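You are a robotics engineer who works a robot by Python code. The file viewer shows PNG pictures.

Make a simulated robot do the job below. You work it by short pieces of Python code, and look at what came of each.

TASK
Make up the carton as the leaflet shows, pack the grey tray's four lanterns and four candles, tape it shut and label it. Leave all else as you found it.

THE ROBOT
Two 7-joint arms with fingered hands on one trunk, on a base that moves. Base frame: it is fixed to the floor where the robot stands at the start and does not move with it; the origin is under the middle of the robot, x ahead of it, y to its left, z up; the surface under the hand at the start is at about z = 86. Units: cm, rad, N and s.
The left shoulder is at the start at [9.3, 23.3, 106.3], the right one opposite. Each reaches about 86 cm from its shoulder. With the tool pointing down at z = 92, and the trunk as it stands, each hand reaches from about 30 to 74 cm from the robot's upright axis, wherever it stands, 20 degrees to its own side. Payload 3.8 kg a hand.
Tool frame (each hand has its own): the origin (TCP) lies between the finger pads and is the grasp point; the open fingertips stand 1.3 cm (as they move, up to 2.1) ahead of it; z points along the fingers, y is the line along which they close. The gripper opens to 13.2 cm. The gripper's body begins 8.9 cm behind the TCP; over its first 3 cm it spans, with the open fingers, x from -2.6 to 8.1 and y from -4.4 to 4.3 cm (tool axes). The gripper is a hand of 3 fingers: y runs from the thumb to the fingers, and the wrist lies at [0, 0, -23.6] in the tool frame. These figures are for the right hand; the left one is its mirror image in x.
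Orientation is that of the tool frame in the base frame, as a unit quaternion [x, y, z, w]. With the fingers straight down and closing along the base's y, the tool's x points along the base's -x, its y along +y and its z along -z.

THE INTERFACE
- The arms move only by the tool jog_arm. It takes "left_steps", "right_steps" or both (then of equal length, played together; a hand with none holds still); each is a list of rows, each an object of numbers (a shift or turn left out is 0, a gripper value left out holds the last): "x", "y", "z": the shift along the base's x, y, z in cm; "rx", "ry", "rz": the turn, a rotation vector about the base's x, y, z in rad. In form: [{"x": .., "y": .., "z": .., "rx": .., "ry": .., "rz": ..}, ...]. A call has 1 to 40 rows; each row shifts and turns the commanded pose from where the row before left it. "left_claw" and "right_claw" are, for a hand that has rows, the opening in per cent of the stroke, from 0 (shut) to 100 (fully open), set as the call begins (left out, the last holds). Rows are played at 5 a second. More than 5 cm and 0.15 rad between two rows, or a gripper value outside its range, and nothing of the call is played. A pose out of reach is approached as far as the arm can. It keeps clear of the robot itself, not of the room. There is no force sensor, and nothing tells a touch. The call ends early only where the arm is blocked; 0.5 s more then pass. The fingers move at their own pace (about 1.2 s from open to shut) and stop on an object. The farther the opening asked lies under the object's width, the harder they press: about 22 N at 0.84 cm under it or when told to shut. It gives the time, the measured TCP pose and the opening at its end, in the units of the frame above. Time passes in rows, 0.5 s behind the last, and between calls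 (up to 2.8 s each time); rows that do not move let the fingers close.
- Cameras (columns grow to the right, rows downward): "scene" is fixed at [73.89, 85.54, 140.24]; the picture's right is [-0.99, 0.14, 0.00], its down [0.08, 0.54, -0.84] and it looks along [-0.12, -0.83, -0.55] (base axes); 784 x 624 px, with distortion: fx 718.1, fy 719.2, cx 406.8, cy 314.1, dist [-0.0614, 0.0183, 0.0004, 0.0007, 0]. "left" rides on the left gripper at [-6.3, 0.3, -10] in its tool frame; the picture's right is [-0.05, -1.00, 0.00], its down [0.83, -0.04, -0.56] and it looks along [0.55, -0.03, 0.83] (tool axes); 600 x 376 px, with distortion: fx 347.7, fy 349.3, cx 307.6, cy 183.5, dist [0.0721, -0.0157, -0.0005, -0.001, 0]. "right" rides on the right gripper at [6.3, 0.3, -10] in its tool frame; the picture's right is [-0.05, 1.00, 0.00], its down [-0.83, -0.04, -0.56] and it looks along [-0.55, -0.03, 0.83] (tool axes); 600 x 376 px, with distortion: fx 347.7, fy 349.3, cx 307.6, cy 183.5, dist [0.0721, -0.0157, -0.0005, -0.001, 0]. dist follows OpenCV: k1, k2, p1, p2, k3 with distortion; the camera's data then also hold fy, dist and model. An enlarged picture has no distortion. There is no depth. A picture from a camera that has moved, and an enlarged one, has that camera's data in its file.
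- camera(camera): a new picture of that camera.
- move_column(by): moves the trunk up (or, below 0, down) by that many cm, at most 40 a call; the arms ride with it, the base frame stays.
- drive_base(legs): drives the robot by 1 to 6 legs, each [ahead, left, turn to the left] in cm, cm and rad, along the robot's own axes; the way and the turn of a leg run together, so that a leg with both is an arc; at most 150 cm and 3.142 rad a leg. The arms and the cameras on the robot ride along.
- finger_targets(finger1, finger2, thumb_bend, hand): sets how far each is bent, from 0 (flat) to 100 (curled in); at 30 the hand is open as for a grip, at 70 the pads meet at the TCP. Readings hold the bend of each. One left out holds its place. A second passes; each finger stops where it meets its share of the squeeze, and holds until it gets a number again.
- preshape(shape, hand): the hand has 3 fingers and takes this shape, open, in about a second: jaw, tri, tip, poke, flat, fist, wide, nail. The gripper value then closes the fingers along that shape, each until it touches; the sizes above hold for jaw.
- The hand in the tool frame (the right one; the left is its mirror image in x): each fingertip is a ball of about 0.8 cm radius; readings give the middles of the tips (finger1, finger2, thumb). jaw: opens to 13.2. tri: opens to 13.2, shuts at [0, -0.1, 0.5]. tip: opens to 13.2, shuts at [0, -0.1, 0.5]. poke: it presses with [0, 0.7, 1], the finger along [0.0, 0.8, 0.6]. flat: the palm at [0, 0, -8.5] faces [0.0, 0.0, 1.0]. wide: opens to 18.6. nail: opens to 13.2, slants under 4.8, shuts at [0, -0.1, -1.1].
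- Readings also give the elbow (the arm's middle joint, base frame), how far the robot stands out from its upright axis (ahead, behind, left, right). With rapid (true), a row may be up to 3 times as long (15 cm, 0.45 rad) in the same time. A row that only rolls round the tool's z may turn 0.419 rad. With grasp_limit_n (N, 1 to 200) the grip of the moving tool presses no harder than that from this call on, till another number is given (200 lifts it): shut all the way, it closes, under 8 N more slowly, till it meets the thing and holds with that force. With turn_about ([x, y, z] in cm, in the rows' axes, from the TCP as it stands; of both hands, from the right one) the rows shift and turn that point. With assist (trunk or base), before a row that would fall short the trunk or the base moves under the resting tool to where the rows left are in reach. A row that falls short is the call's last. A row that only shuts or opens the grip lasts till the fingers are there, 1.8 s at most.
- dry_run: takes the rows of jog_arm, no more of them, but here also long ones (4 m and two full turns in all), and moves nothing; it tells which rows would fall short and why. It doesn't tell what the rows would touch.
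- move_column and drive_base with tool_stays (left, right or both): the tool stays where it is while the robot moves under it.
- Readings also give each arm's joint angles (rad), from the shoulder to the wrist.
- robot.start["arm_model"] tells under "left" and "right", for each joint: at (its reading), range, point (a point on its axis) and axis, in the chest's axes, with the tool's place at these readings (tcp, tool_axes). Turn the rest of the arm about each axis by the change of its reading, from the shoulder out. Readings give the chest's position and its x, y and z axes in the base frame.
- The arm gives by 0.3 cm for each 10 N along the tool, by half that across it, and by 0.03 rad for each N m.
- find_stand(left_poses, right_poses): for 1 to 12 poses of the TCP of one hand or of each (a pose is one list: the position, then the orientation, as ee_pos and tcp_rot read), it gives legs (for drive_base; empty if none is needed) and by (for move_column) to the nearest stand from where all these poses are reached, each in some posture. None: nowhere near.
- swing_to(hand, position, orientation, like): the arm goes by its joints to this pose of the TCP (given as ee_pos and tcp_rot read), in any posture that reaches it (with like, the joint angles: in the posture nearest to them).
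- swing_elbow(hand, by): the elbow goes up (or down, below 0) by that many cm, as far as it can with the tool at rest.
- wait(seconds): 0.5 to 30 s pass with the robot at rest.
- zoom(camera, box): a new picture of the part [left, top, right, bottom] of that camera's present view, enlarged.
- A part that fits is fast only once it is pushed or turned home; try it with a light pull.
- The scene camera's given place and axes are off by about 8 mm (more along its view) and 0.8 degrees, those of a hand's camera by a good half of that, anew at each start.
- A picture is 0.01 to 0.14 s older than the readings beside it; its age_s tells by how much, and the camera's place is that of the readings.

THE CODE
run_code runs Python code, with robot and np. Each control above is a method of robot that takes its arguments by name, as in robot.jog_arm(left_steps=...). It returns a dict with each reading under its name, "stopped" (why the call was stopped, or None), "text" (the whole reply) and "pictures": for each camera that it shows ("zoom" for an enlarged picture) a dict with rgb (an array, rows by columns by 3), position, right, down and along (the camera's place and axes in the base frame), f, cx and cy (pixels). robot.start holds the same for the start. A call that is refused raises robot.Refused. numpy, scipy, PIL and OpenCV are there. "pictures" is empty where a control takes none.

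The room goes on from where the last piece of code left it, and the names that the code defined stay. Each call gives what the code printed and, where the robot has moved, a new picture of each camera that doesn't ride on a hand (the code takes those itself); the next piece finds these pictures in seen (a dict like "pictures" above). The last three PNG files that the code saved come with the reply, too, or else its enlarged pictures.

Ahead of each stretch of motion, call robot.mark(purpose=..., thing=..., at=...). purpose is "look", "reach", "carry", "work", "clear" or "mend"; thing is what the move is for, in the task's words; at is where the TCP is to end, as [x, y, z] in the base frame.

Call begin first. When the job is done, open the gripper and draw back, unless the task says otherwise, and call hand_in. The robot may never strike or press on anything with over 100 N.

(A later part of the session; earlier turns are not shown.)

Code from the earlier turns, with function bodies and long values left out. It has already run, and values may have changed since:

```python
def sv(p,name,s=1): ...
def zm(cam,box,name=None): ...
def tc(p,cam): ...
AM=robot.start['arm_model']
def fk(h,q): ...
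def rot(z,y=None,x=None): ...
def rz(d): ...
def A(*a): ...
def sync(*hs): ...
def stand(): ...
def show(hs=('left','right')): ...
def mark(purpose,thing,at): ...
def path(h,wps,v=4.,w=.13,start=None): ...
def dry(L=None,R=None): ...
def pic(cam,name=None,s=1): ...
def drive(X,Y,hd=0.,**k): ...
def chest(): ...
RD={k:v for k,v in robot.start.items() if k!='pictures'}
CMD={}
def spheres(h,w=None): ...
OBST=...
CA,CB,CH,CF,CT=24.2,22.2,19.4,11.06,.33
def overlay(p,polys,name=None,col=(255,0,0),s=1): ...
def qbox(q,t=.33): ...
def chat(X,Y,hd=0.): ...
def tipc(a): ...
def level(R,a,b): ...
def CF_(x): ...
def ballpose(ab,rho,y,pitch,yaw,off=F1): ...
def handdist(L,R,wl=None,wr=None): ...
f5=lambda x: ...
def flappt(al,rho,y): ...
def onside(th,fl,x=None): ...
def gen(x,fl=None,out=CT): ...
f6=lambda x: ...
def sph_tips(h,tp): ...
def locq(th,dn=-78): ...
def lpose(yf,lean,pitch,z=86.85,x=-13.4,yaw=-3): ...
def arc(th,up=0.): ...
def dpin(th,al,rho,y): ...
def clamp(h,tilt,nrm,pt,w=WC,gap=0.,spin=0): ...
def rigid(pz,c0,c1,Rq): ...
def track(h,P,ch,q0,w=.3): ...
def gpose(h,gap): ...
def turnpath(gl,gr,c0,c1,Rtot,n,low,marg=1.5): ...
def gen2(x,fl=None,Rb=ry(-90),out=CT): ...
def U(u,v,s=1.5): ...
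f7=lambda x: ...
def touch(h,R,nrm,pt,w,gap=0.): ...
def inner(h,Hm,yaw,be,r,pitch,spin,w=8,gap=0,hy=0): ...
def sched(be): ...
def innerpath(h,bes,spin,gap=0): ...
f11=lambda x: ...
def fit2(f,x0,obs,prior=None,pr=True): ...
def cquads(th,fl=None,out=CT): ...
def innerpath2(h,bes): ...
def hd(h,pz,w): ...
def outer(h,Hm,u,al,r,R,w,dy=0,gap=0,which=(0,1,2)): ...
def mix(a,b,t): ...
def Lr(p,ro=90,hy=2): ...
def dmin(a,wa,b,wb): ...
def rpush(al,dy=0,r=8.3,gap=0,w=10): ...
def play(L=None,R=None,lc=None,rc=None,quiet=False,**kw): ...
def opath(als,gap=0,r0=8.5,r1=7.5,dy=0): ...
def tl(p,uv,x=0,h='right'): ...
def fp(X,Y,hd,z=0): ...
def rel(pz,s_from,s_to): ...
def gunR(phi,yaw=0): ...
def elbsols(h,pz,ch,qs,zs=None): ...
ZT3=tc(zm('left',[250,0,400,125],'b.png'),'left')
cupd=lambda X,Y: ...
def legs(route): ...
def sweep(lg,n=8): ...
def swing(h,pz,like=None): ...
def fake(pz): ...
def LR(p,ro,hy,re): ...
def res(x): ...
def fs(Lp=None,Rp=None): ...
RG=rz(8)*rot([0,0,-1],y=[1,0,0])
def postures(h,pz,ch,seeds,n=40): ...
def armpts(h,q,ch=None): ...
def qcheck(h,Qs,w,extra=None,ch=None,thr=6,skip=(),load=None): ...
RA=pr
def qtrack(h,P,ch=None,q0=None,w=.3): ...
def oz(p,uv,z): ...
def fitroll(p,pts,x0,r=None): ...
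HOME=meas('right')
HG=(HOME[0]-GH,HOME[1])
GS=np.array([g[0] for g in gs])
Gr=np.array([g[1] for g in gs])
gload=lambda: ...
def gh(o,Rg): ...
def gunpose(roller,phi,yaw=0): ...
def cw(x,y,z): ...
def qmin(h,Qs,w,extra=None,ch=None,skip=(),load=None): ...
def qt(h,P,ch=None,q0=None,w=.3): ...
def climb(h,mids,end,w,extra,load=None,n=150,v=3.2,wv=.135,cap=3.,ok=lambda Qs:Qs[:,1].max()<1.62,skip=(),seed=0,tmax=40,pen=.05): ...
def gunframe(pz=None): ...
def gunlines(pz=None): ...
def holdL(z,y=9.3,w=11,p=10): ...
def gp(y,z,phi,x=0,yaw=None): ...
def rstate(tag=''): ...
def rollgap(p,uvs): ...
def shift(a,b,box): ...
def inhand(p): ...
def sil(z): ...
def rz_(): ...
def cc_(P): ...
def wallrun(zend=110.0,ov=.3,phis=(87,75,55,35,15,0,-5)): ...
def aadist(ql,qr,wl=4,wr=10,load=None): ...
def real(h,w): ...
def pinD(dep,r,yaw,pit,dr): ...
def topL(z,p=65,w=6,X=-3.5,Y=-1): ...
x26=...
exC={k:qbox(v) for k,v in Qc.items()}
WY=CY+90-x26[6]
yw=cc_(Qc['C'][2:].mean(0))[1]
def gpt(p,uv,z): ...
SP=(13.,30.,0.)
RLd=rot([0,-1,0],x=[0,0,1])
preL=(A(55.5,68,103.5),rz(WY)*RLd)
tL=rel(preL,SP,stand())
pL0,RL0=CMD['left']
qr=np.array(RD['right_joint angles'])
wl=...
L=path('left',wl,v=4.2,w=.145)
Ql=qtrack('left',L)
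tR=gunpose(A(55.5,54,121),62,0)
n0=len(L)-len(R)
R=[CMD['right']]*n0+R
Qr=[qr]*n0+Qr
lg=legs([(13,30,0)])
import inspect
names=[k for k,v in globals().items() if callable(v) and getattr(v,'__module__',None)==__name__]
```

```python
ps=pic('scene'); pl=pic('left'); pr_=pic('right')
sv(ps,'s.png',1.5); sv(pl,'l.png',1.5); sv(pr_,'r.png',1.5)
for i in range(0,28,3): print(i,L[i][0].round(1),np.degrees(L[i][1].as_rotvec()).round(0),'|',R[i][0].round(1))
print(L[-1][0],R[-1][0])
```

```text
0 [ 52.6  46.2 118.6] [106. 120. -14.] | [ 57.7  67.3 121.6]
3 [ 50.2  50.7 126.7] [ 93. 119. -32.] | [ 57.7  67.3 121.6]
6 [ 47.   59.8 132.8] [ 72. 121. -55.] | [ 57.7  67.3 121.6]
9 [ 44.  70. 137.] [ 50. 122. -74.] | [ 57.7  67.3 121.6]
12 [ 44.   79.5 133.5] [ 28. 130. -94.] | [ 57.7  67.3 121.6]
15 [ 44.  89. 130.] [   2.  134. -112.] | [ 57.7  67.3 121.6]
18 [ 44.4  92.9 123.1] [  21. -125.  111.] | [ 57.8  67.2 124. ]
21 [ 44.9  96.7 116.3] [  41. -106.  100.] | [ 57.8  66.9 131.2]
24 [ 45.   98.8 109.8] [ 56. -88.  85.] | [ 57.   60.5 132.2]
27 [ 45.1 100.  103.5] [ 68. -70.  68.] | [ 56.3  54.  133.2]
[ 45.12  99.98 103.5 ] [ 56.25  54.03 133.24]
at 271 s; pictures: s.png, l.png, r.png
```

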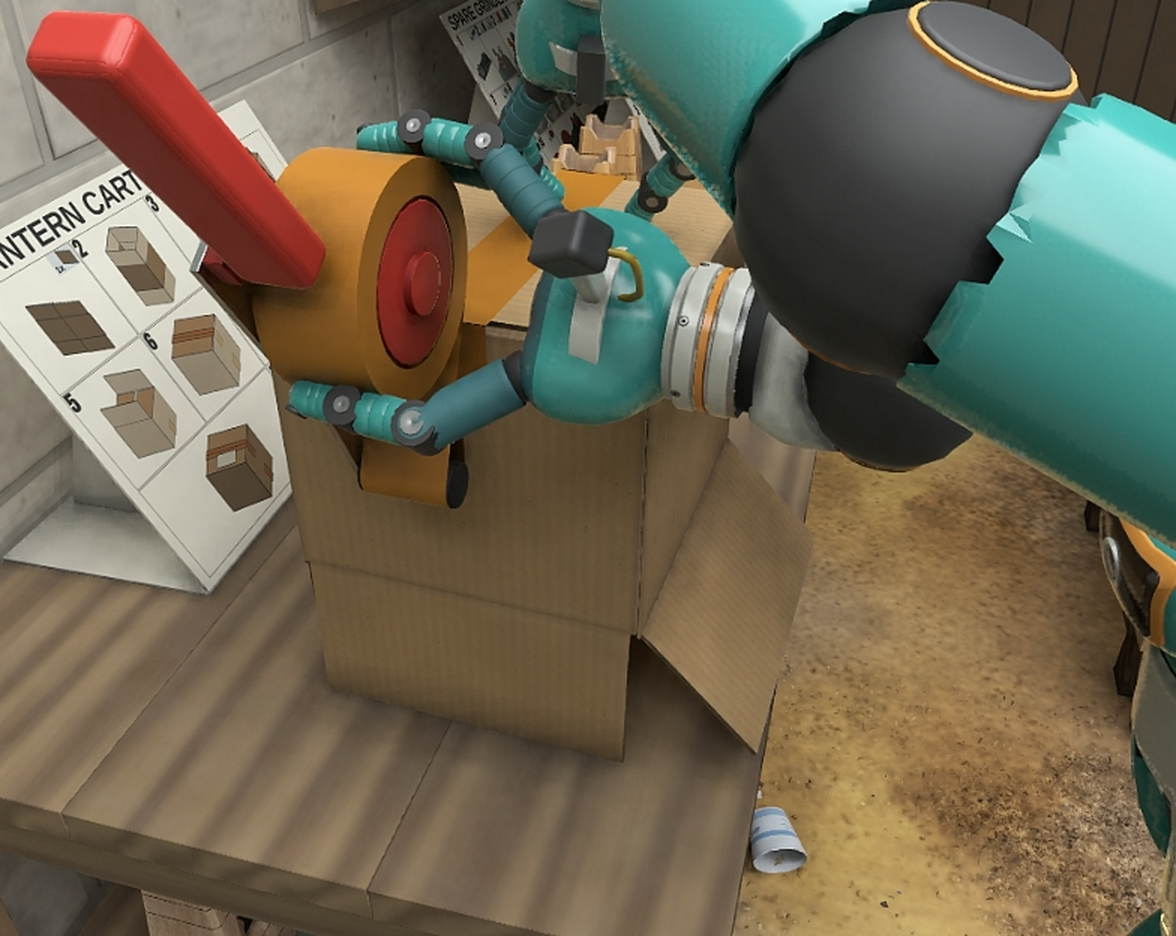

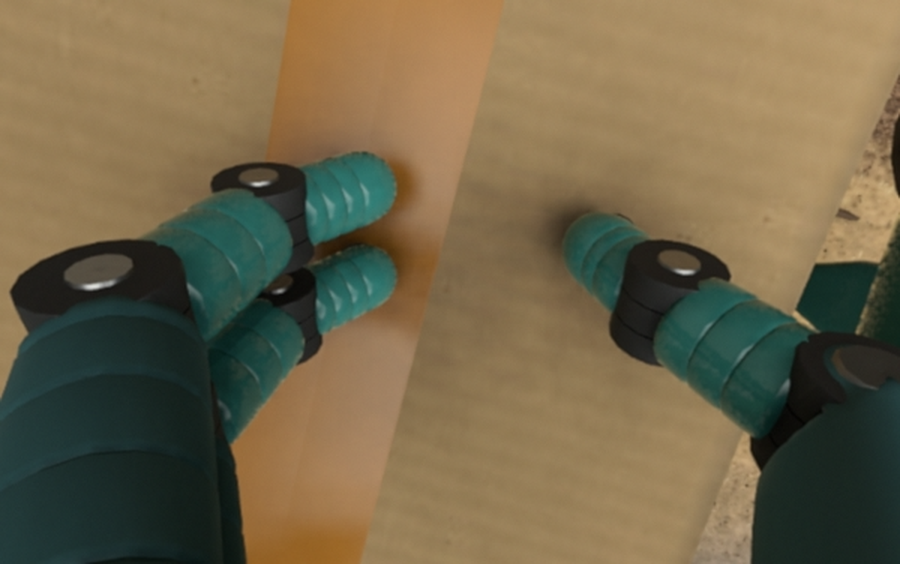

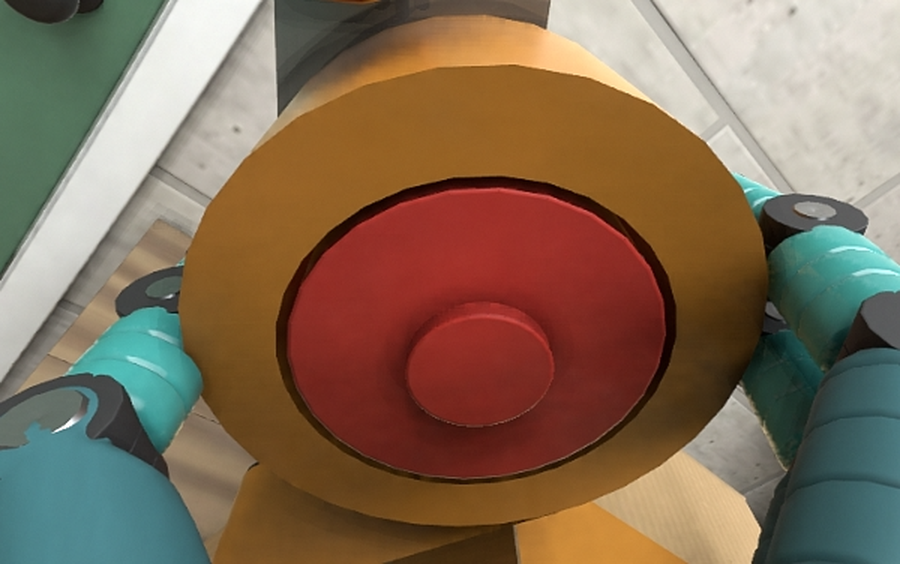

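```python
z=zm('scene',[210,190,370,350],'a.png')
z2=zm('right',[120,290,520,376],'b.png')
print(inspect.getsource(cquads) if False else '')
print({k:np.round(v,1).tolist() for k,v in f11(np.r_[x26[:7],102,102,90,90]).items()} if len(x26)==7 else x26)
```

```text
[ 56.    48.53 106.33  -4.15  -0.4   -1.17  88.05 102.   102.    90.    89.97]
at 271 s; pictures: a.png, b.png
```

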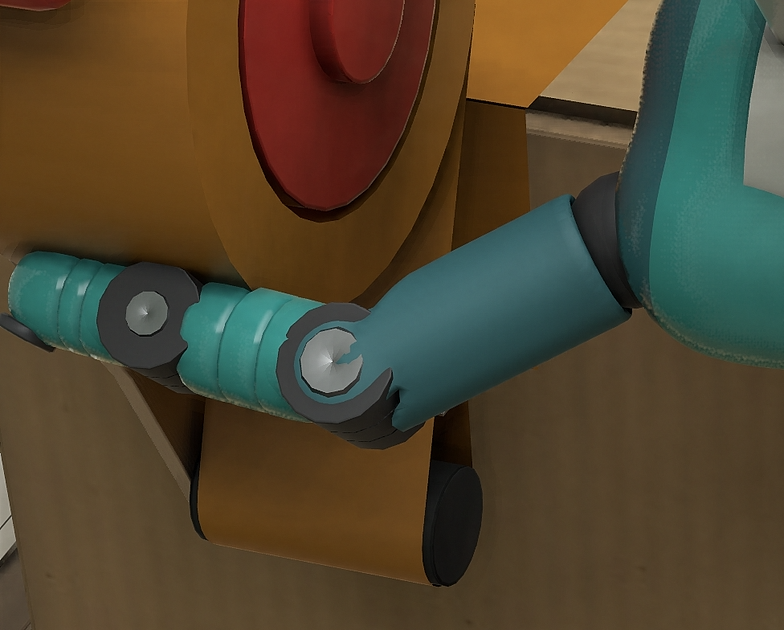

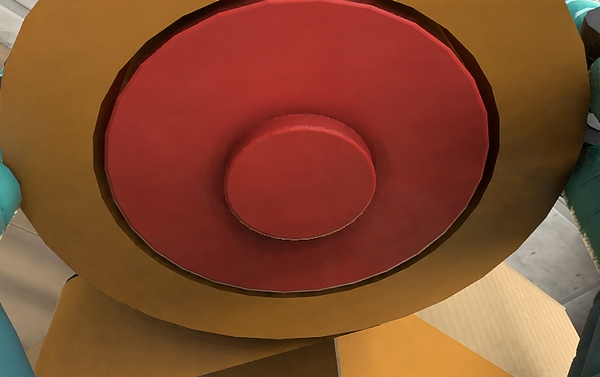

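```python
Lall,Rall=L,R
dry(Lall,Rall)
mark('clear','carton',tL[0])
ok=play(Lall[:21],Rall[:21])
ps=pic('scene'); sv(ps,'s.png',1.5)
z=zm('scene',[200,150,400,350],'a.png')
```

```text
every row is in reach
left fingertips at the last pose, as now bent (base frame): [[76.7, 76.3, 102.1], [76.6, 76.3, 104.5], [81.8, 74.2, 103.3]]
right fingertips at the last pose, as now bent (base frame): [[71.1, 25.2, 137.4], [70.5, 23.8, 135.5], [74.8, 32.9, 129.7]]
t 276.7 stopped None stand [ 2.77 61.81  0.  ]
left [ 44.82  95.38 118.13] err [ 0.1  -0.05 -0.44] rerr [-0.23 -0.38 -0.07] w 4.05 q [ 0.81  1.54 -0.64  1.35 -0.04  1.55 -0.96] elb [ 14.89 116.23 119.83]
right [ 57.78  67.02 128.61] err [-0.04  0.01 -0.2 ] rerr [-0.16 -0.07 -0.15] w 9.57 q [ 1.6   0.3  -0.93  1.81 -0.16 -1.85  2.03] elb [ 37.62  41.48 117.51]
at 277 s; pictures: scene, s.png, a.png
```

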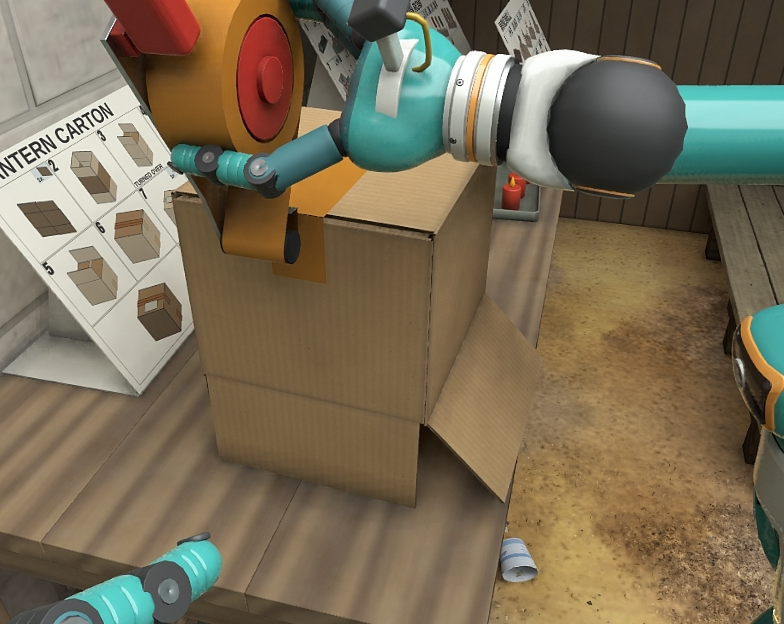

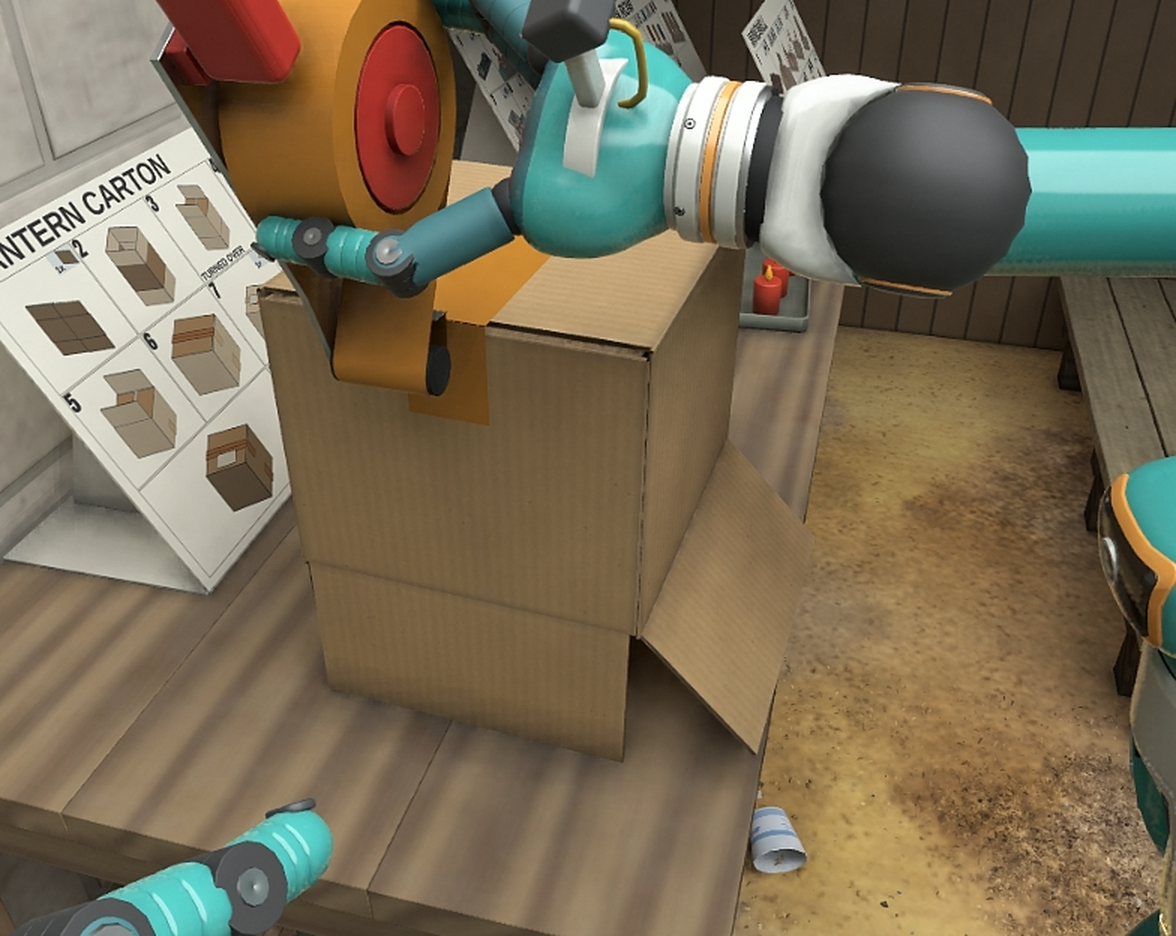

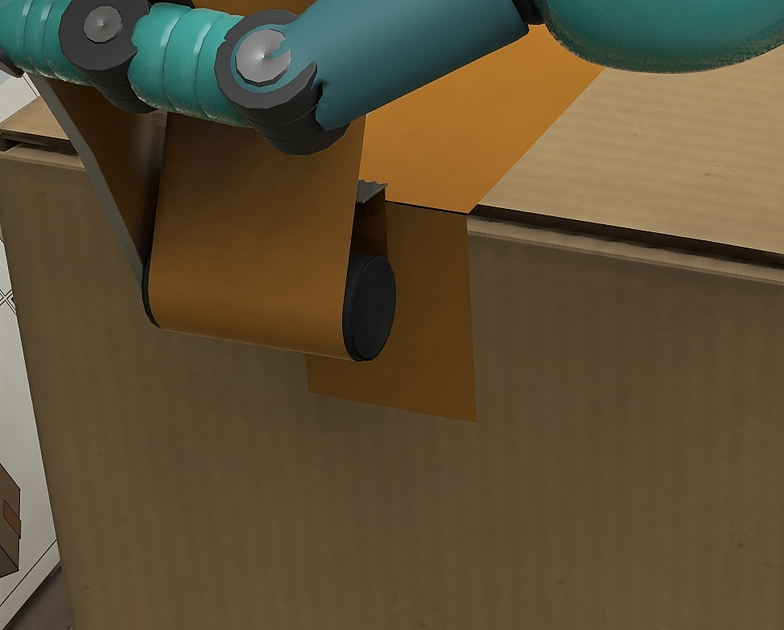

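```python
mark('carry','tape gun',tR[0])
ok=play(Lall[21:],Rall[21:])
lg=legs([(13,30,0)]); print(lg)
Qc2=f11(x26); exC2={str(k):qbox(v) for k,v in Qc2.items()}
for s in sweep(lg,8):
    ch=chat(s[0],s[1],s[2])
    print(s.round(1),round(qmin('right',[np.array(RD['right_joint angles'])],9.6,exC2,ch=ch,load=gload()),1),round(qmin('left',[np.array(RD['left_joint angles'])],4,exC2,ch=ch),1),cupd(s[0],s[1]))
```

```text
t 278.7 stopped None stand [ 2.77 61.81  0.  ]
left [ 45.01 100.08 103.08] err [-0.11  0.1  -0.42] rerr [0.   0.   0.07] w 4.05 q [ 0.81  1.29 -0.93  0.93 -0.05  1.82 -0.33] elb [ 18.79 114.51 112.54]
right [ 56.35  54.05 133.11] err [ 0.1   0.02 -0.13] rerr [-0.04 -0.15 -0.22] w 9.57 q [ 1.46  0.62 -0.66  2.15  0.02 -1.83  1.96] elb [ 36.34  30.1  117.16]
[[10.163636275025459, -31.83227174171353, -0.0040000000000000036]]
[ 4.1 57.8  0. ] 3.2 25.2 61.3
[ 5.3 53.9  0. ] 3.1 22.1 57.2
[ 6.6 49.9  0. ] 3.1 19.5 53.0
[ 7.9 45.9  0. ] 3.0 17.3 48.9
[ 9.2 41.9  0. ] 3.6 15.8 44.8
[10.5 38.   0. ] 6.1 13.3 40.7
[11.7 34.   0. ] 7.8 9.4 36.7
[13. 30.  0.] 7.2 5.4 32.6
at 279 s; pictures: scene
```

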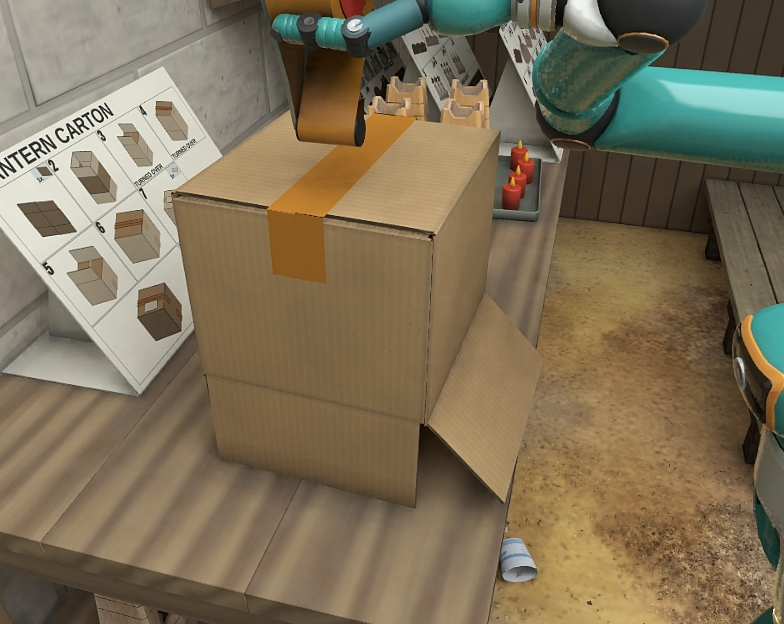

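```python
sv(ZT3,'a.png',1.3); sv(RA,'b.png',1.8)
print(ZT3['position'],ZT3['along'],RA['position'],RA['along'])
z=zm('scene',[350,60,570,235],'c.png')
print(np.c_[GS,Gr].round(1))
for k,v in OBST.items(): print(k,[np.round(np.array(x.as_rotvec() if hasattr(x,'as_rotvec') else x),1).tolist() for x in v])
```

```text
[ 61.08  63.04 145.57] [-0.02 -0.54 -0.84] [ 53.17  27.76 112.17] [ 0.39 -0.55 -0.73]
[[  3.    0.    0.    2.6]
 [  2.1   2.1   0.    2.6]
 [  0.    3.    0.    2.6]
 [ -2.1   2.1   0.    2.6]
 [ -3.    0.    0.    2.6]
 [ -2.1  -2.1   0.    2.6]
 [ -0.   -3.    0.    2.6]
 [  2.1  -2.1   0.    2.6]
 [ -2.8   7.   -0.2   1.7]
 [ -2.8   9.   -0.2   1.7]
 [ -2.8  11.   -0.2   1.7]
 [ -2.8  13.   -0.2   1.7]
 [ -2.8  15.   -0.2   1.7]
 [ -2.8  17.   -0.2   1.7]
 [ -2.8  19.   -0.2   1.7]
 [ -6.1 -10.4  -1.8   1.4]
 [ -6.1 -10.4   0.    1.4]
 [ -6.1 -10.4   1.8   1.4]
 [ -3.9  -9.1  -2.    0.8]
 [ -3.9  -9.1   2.    0.8]
 [ -3.   -7.   -1.5   1.2]
 [ -3.   -7.    1.5   1.2]]
table [[69.2, 2.5, 83.0], [31.8, 72.5, 3.0], [0.0, 0.0, 0.0]]
printer [[56.9, 6.9, 89.8], [5.8, 6.2, 3.9], [0.0, 0.0, -0.2]]
label [[53.9, 7.6, 93.6], [5.8, 3.9, 0.1], [0.0, 0.0, -0.2]]
leaflet [[90.2, 32.0, 99.2], [0.5, 21.0, 15.3], [-0.0, 0.5, 0.0]]
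tray [[57.2, -18.5, 87.2], [16.8, 15.5, 1.3], [0.0, 0.0, 0.0]]
lanterns [[61.2, -16.0, 95.3], [12.2, 15.0, 9.3], [0.0, 0.0, 0.0]]
candles [[46.0, -18.5, 90.0], [3.0, 12.5, 4.0], [0.0, 0.0, 0.0]]
wall [[105.5, 20.0, 100.0], [4.5, 100.0, 100.0], [0.0, 0.0, 0.0]]
leaf0 [[87.2, -52.5, 99.1], [0.4, 21.0, 15.0], [0.0, 0.5, 0.0]]
leaf1 [[66.2, -52.0, 99.1], [0.4, 21.0, 15.0], [0.0, 0.5, 0.0]]
leaf2 [[45.8, -54.5, 99.1], [0.4, 21.0, 15.0], [0.0, 0.5, 0.0]]
shelf [[77.5, -67.2, 129.4], [23.5, 62.8, 1.2], [0.0, 0.0, 0.0]]
bracket [[81.5, -10.3, 127.6], [22.0, 1.8, 5.0], [0.0, 0.3, 0.0]]
at 279 s; pictures: a.png, b.png, c.png
```

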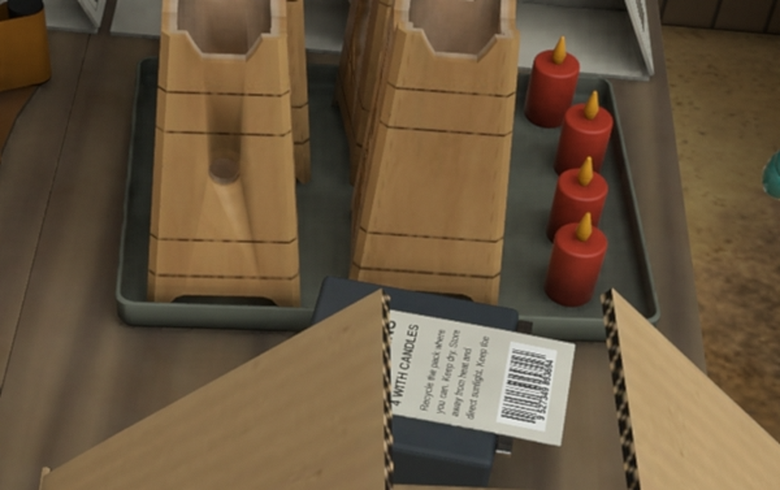

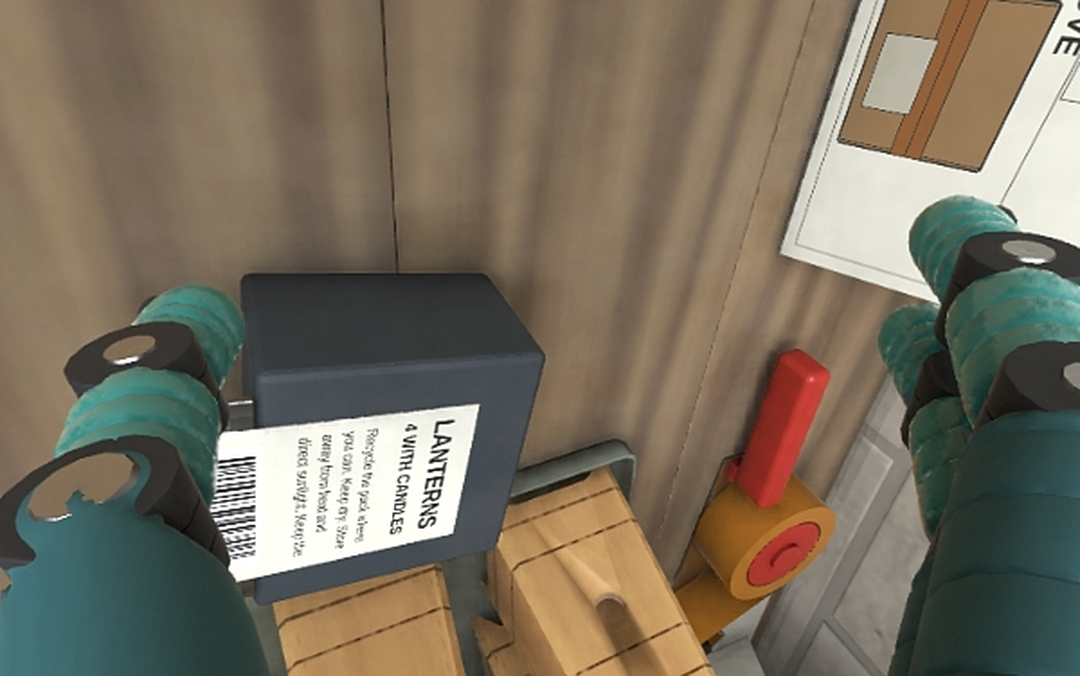

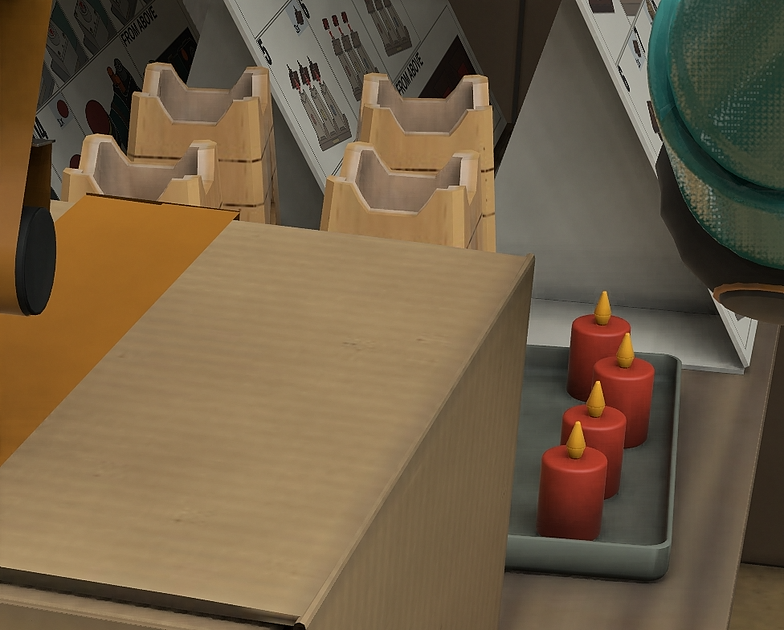

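```python
s0=np.array(stand()); s1=A(13,30,0); ch1=chat(*s1)
r0=rel(CMD['right'],s0,s1); l0=rel(CMD['left'],s0,s1)
print(r0[0],l0[0],gunframe(r0)[0],np.degrees(gunframe(r0)[1].as_rotvec()))
print(HOME[0],np.degrees((HOME[1]*RG.inv()).as_rotvec()),gunframe(HOME)[0],np.degrees(gunframe(HOME)[1].as_rotvec()))
print(HG[0],HG[1].as_matrix().round(2))
PK=A(73.5,14,89.15)
wp=[gh((70,15,112),mix(gunframe(r0)[1],rz(0),.6)),gh(PK+A(0,0,7),rz(0)),gh(PK,rz(0))]
P=path('right',wp,start=r0)
Qs=qtrack('right',P,ch=ch1); qcheck('right',Qs,9.6,exC2,ch=ch1,load=gload()); print(len(P),np.array(Qs)[:,1].max())
print(np.array(Qs)[::3].round(2))
print(AM['right'] if isinstance(AM,dict) else '')
```

```text
[ 66.45  22.   133.24] [ 55.5  68.  103.5] [ 65.9   21.96 133.19] [ 48.11 -80.43 -48.43]
[ 88.4  -15.12  88.6 ] [-0.02 -3.03  0.06] [ 88.42 -15.19  89.15] [0. 0. 0.]
[-0.02  0.07 -0.55] [[-0.14  0.99  0.05]
 [ 0.99  0.14 -0.  ]
 [-0.01  0.05 -1.  ]]
right ik 0.00 q [ 1.33  0.52 -0.88  0.94  1.13 -1.6   0.44] elb z 111.3 116.2 end [ 45.94  -0.15 111.25]
{'table': (0.1, 16, 68), 'printer': (2.9, 16, 35), 'label': (5.9, 12, 68), 'leaflet': (3.2, 16, 25), 'tray': (5.2, 16, 68), 'lanterns': (1.9, 16, 7), 'shelf': (4.3, 8, 12), 'A': (3.2, 14, 67), 'An': (3.1, 16, 67), 'Af': (5.3, 8, 67), 'B': (3.5, 14, 67), 'Bn': (3.4, 16, 67), 'Bf': (5.5, 9, 67)}
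17 0.8518426843304987
[[ 1.41  0.66 -0.62  2.17  0.15 -1.79  1.9 ]
 [ 1.3   0.77 -0.51  2.14  0.53 -1.68  1.69]
 [ 1.24  0.84 -0.49  1.99  0.85 -1.61  1.41]
 [ 1.26  0.83 -0.57  1.74  1.06 -1.63  1.08]
 [ 1.33  0.71 -0.72  1.36  1.16 -1.69  0.74]
 [ 1.37  0.54 -0.86  0.97  1.15 -1.66  0.46]]
{'at': [2.20418, 0.73758, -0.82013, 1.88967, 1.97816, -2.0101, 0.21712], 'range': [[-1.15192, 2.96706], [-0.40143, 2.56563], [-2.56563, 2.56563], [0.03491, 2.51327], [-2.86234, 2.86234], [-2.00713, 2.00713], [-3.00197, 3.00197]], 'point': [[2.0, -17.39, 0.0], [3.64, -23.33, 3.1], [10.71, -25.71, 9.27], [26.73, -28.76, 25.15], [25.06, -20.25, 30.07], [17.47, -2.36, 35.72], [20.12, -2.36, 30.9]], 'axis': [[0.0, -0.9553, 0.2955], [0.5919, -0.2382, -0.77], [0.7301, -0.2464, 0.6374], [-0.6658, -0.4667, 0.5822], [-0.3751, 0.8838, 0.2795], [0.856, 0.2145, 0.4704], [0.4815, 0.0004, -0.8764]], 'slides': [False, False, False, False, False, False, False], 'tcp': [28.85, -2.35, 15.01], 'tool_axes': [[-0.8764, 0.0009, -0.4815], [0.0006, 1.0, 0.0008], [0.4815, 0.0004, -0.8764]]}
at 279 s; pictures: none, as the robot has not moved
```

```python
mark('carry','tape gun',r0[0])
r=drive(13,30,0.)
sync('left','right'); show()
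ps=pic('scene'); sv(ps,'s.png',1.5); pl=pic('left'); sv(pl,'l.png',1.5)
```

```text
t 282.0 stopped None stand [12.67 29.84 -0.01]
left [ 55.61  67.17 103.16] err [0. 0. 0.] rerr [0. 0. 0.] w 4.05 q [ 0.81  1.29 -0.93  0.93 -0.05  1.82 -0.34] elb [ 29.76  81.54 112.52]
right [ 66.31  21.14 133.11] err [0. 0. 0.] rerr [0. 0. 0.] w 9.57 q [ 1.46  0.62 -0.66  2.15  0.02 -1.83  1.96] elb [ 46.03  -2.68 117.34]
t 282.0 stopped None stand [12.67 29.84 -0.01]
left [ 55.61  67.17 103.16] err [0. 0. 0.] rerr [0. 0. 0.] w 4.05 q [ 0.81  1.29 -0.93  0.93 -0.05  1.82 -0.34] elb [ 29.76  81.54 112.52]
right [ 66.31  21.14 133.11] err [0. 0. 0.] rerr [0. 0. 0.] w 9.57 q [ 1.46  0.62 -0.66  2.15  0.02 -1.83  1.96] elb [ 46.03  -2.68 117.34]
at 282 s; pictures: scene, s.png, l.png
```

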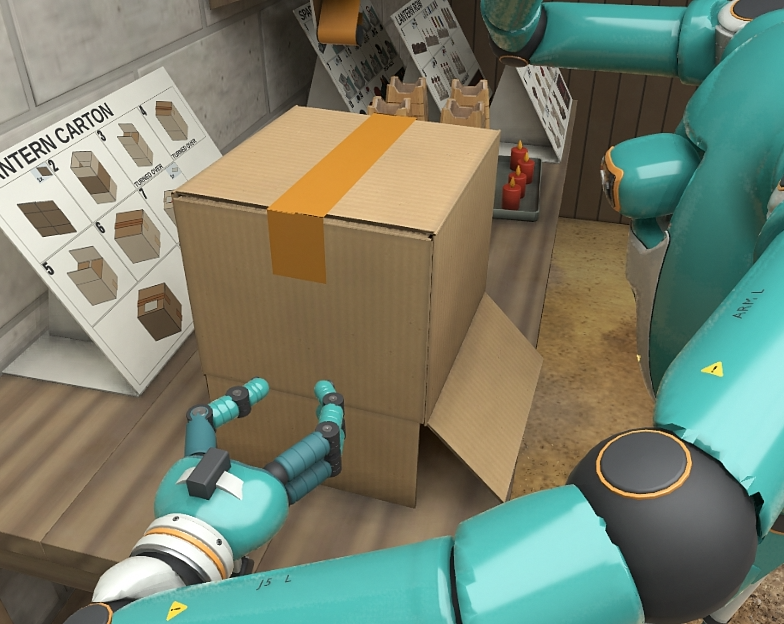

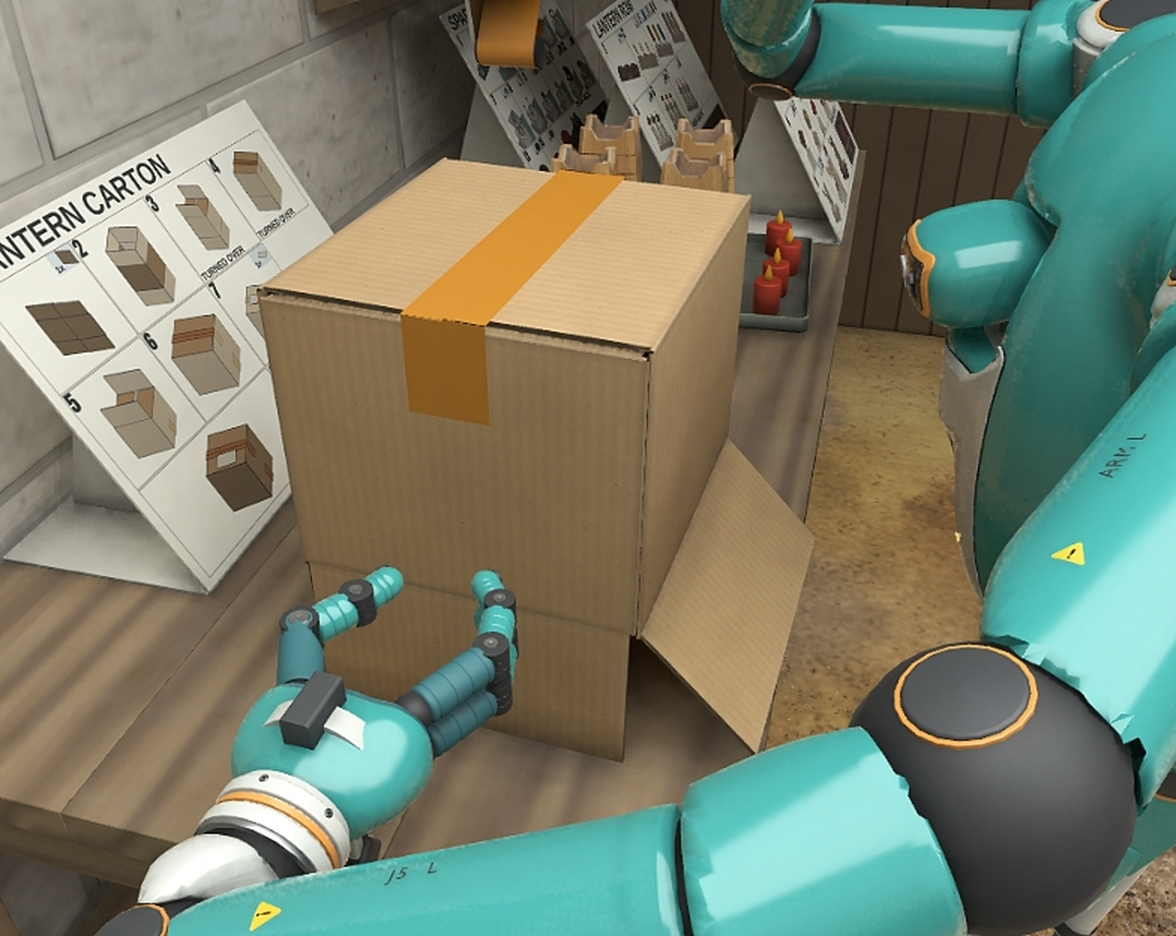

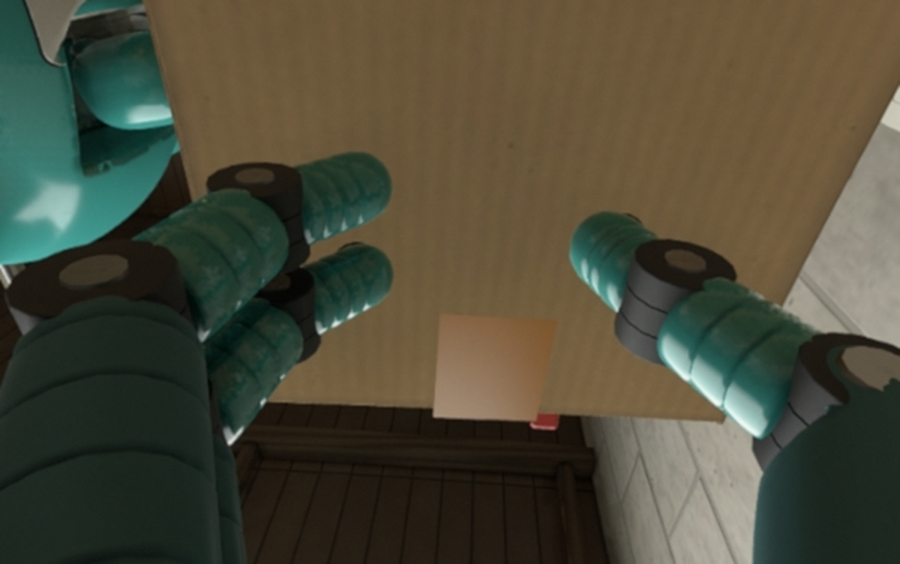

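```python
r0=CMD['right']
PK=A(73.8,13.8,89.15)
wp=[gh((70.5,14.5,112),mix(gunframe(r0)[1],rz(0),.62)),gh(PK+A(0,0,7),rz(0)),gh(PK+A(0,0,1.2),rz(0))]
P=path('right',wp)
Qs=qtrack('right',P); qcheck('right',Qs,9.6,exC2,load=gload()); print(len(P))
dry(R=P)
S,r=spheres('right',9.6); print(np.c_[S,r].round(1)[24:])
pr_=pic('right'); sv(pr_,'r.png',1.5)
```

```text
right ik 0.00 q [ 1.36  0.51 -0.87  0.92  1.14 -1.62  0.44] elb z 111.8 116.1 end [ 46.17  -0.18 111.81]
{'table': (1.3, 16, 68), 'printer': (3.1, 16, 35), 'leaflet': (3.5, 16, 25), 'tray': (5.0, 16, 68), 'lanterns': (2.3, 16, 7), 'shelf': (3.6, 8, 12), 'A': (3.5, 14, 67), 'An': (3.5, 16, 67), 'Af': (5.8, 8, 67), 'B': (3.8, 14, 67), 'Bn': (3.8, 16, 67)}
17
every row is in reach
right fingertips at the last pose, as now bent (base frame): [[79.3, -15.0, 89.7], [78.8, -17.4, 89.7], [67.8, -13.4, 89.2]]
[[  0.   -1.8 -11.3   2.7]
 [  0.   -1.8 -13.5   2.7]
 [  0.    0.  -11.3   2.7]
 [  0.    0.  -13.5   2.7]
 [  0.    1.8 -11.3   2.7]
 [  0.    1.8 -13.5   2.7]
 [  0.    0.  -16.    3.8]
 [  0.    0.  -19.5   3.8]
 [  0.    0.  -23.6   4.6]
 [  6.6   0.3 -10.6   1.9]
 [  4.    0.3 -11.8   1. ]
 [ -3.2   0.  -12.5   1.2]]
at 282 s; pictures: scene, r.png
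```

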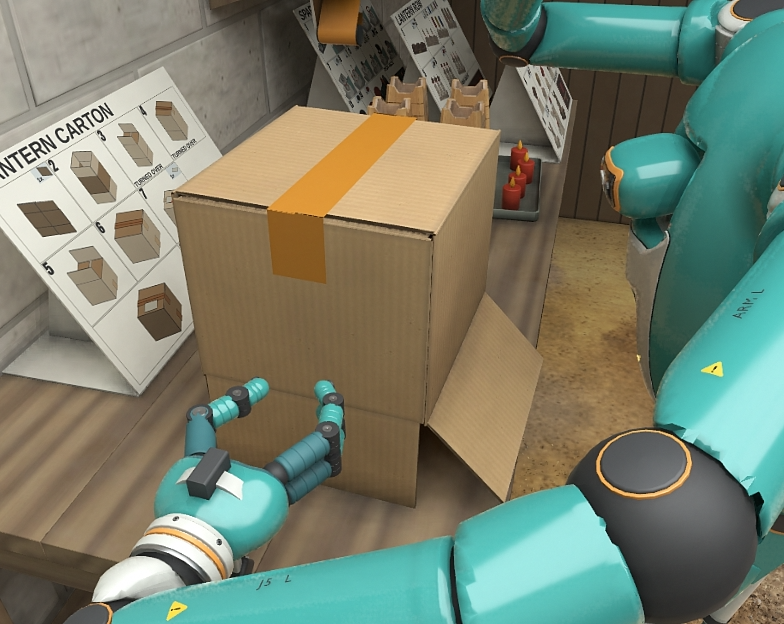

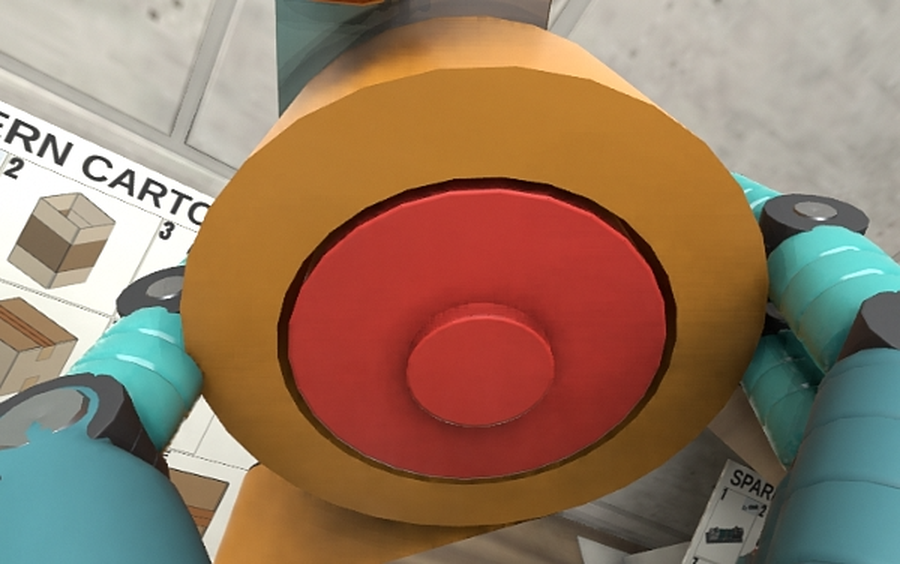

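```python
mark('carry','tape gun',gh(PK,rz(0))[0])
P2=P+[gh(PK+A(0,0,.5),rz(0)),gh(PK+A(0,0,.05),rz(0))]
ok=play(R=P2)
pr_=pic('right'); sv(pr_,'r.png',1.5)
print(gunframe()[0],np.degrees(gunframe()[1].as_rotvec()))
```

```text
t 286.1 stopped None stand [12.66 29.85 -0.01]
right [73.68 13.96 88.72] err [-0.1   0.09  0.07] rerr [-0.1   0.06  0.16] w 9.59 q [ 1.33  0.48 -0.83  0.9   1.09 -1.61  0.42] elb [ 45.7    0.41 111.1 ]
[73.7  13.89 89.27] [-0.1   0.06  0.16]
at 286 s; pictures: scene, r.png
```

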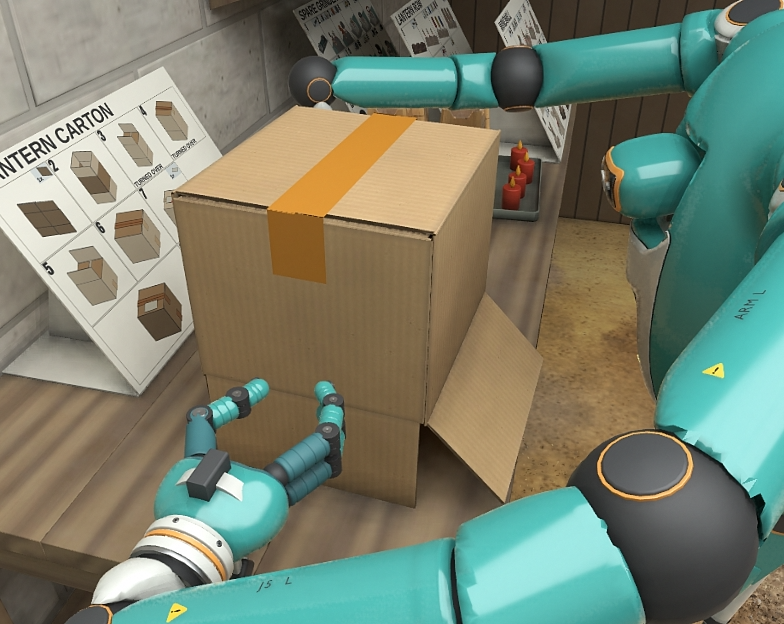

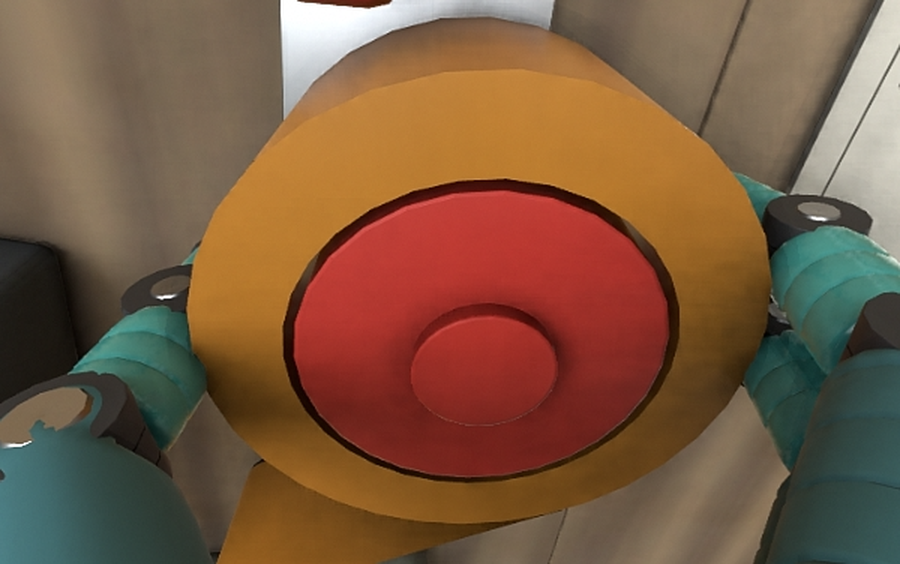

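```python
GRASP=CMD['right']; PKm=gunframe()
Qc2=f11(x26)
def nrm_of(q,c):
    n=np.cross(q[1]-q[0],q[3]-q[0]); n/=np.linalg.norm(n); return n if n@(q.mean(0)-c)>0 else -n
for k in 'ABCD': print(k,Qc2[k].round(1).tolist(),nrm_of(Qc2[k],x26[:3]).round(3))
print(CT)
ps=pic('scene'); overlay(ps,list(Qc2.values()),'s.png',s=1.5)
pl=pic('left'); overlay(pl,[Qc2['C']],'l.png',s=1.5)
c,Rc=chest(); print(c,Rc.round(2),[c+Rc@fk(h,np.array(RD[h+'_joint angles']))[2][1] for h in('left','right')])
```

```text
A [[66.7, 35.9, 96.9], [68.5, 60.1, 96.8], [68.1, 60.2, 116.2], [66.3, 36.1, 116.3]] [ 1.   -0.07  0.02]
B [[66.4, 35.6, 97.3], [44.2, 36.5, 96.9], [43.8, 36.6, 115.5], [66.0, 35.8, 115.9]] [-0.04 -1.    0.01]
C [[68.2, 60.4, 97.2], [46.0, 61.3, 96.7], [45.6, 61.4, 115.3], [67.8, 60.6, 115.8]] [ 0.04  1.   -0.01]
D [[43.9, 36.8, 96.5], [45.7, 61.0, 96.3], [45.3, 61.1, 115.7], [43.5, 37.0, 115.9]] [-1.    0.07 -0.02]
0.33
[ 11.08  29.65 118.31] [[ 0.99  0.01  0.12]
 [-0.01  1.   -0.  ]
 [-0.12  0.    0.99]] [array([ 14.75,  53.73, 118.48]), array([ 15.06,   5.8 , 119.29])]
at 286 s; pictures: s.png, l.png
```

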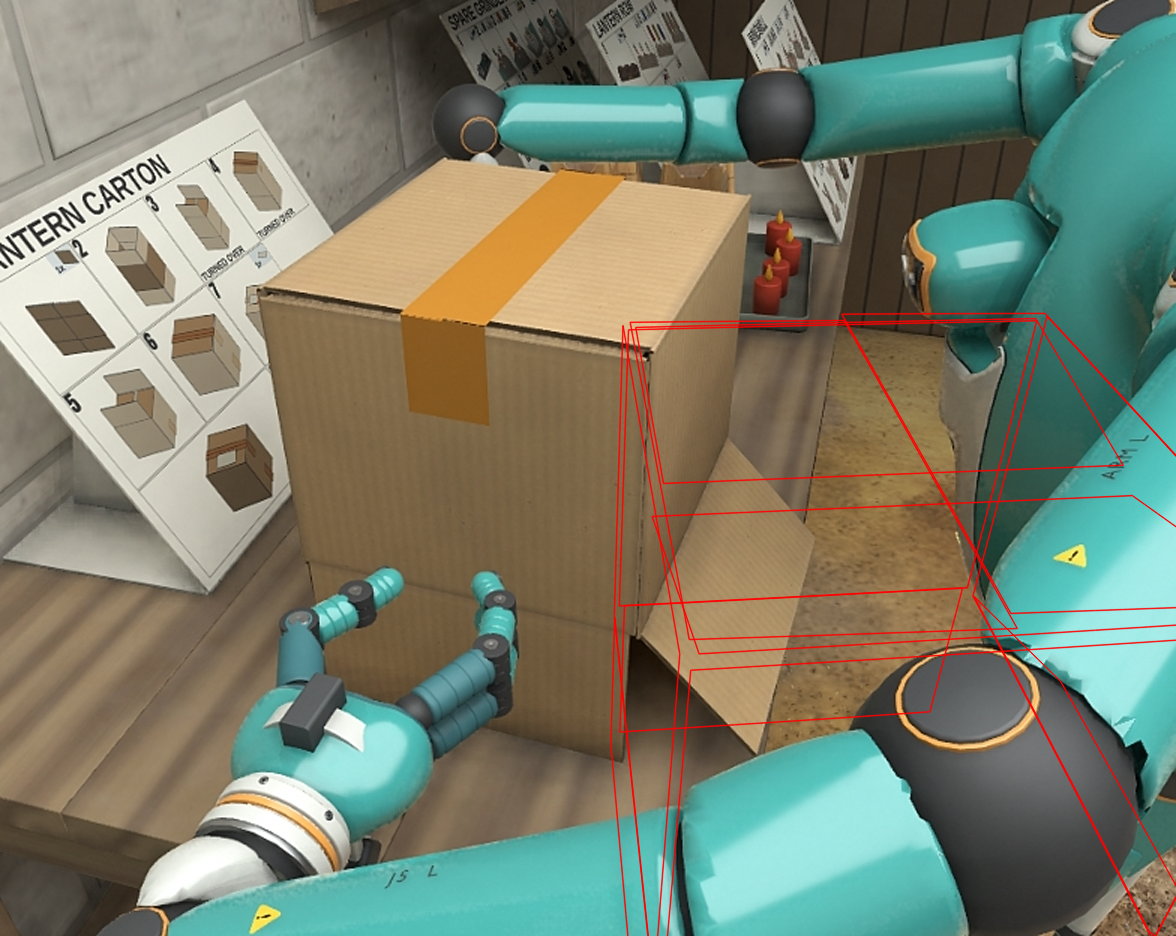

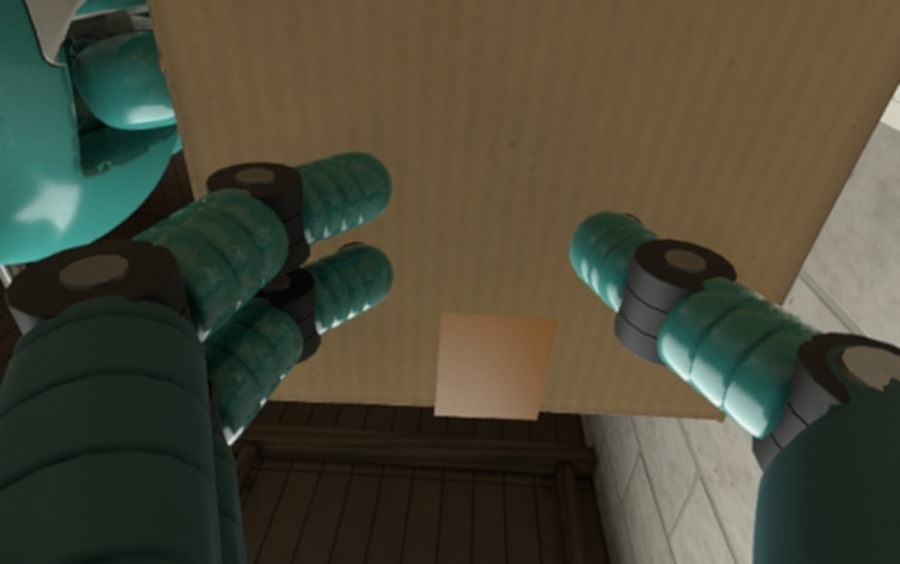

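```python
print(ps['position'])
def PT(cam): return tc(pic(cam),cam)
ps=PT('scene'); overlay(ps,list(Qc2.values()),'s.png',s=1.5)
pl=PT('left'); overlay(pl,[Qc2['C']],'l.png',s=1.5)
print(ps['position'],pl['position'])
```

```text
[ 73.89  85.54 140.24]
[ 36.02 108.03 140.85] [55.11 77.35 96.98]
at 286 s; pictures: s.png, l.png
```

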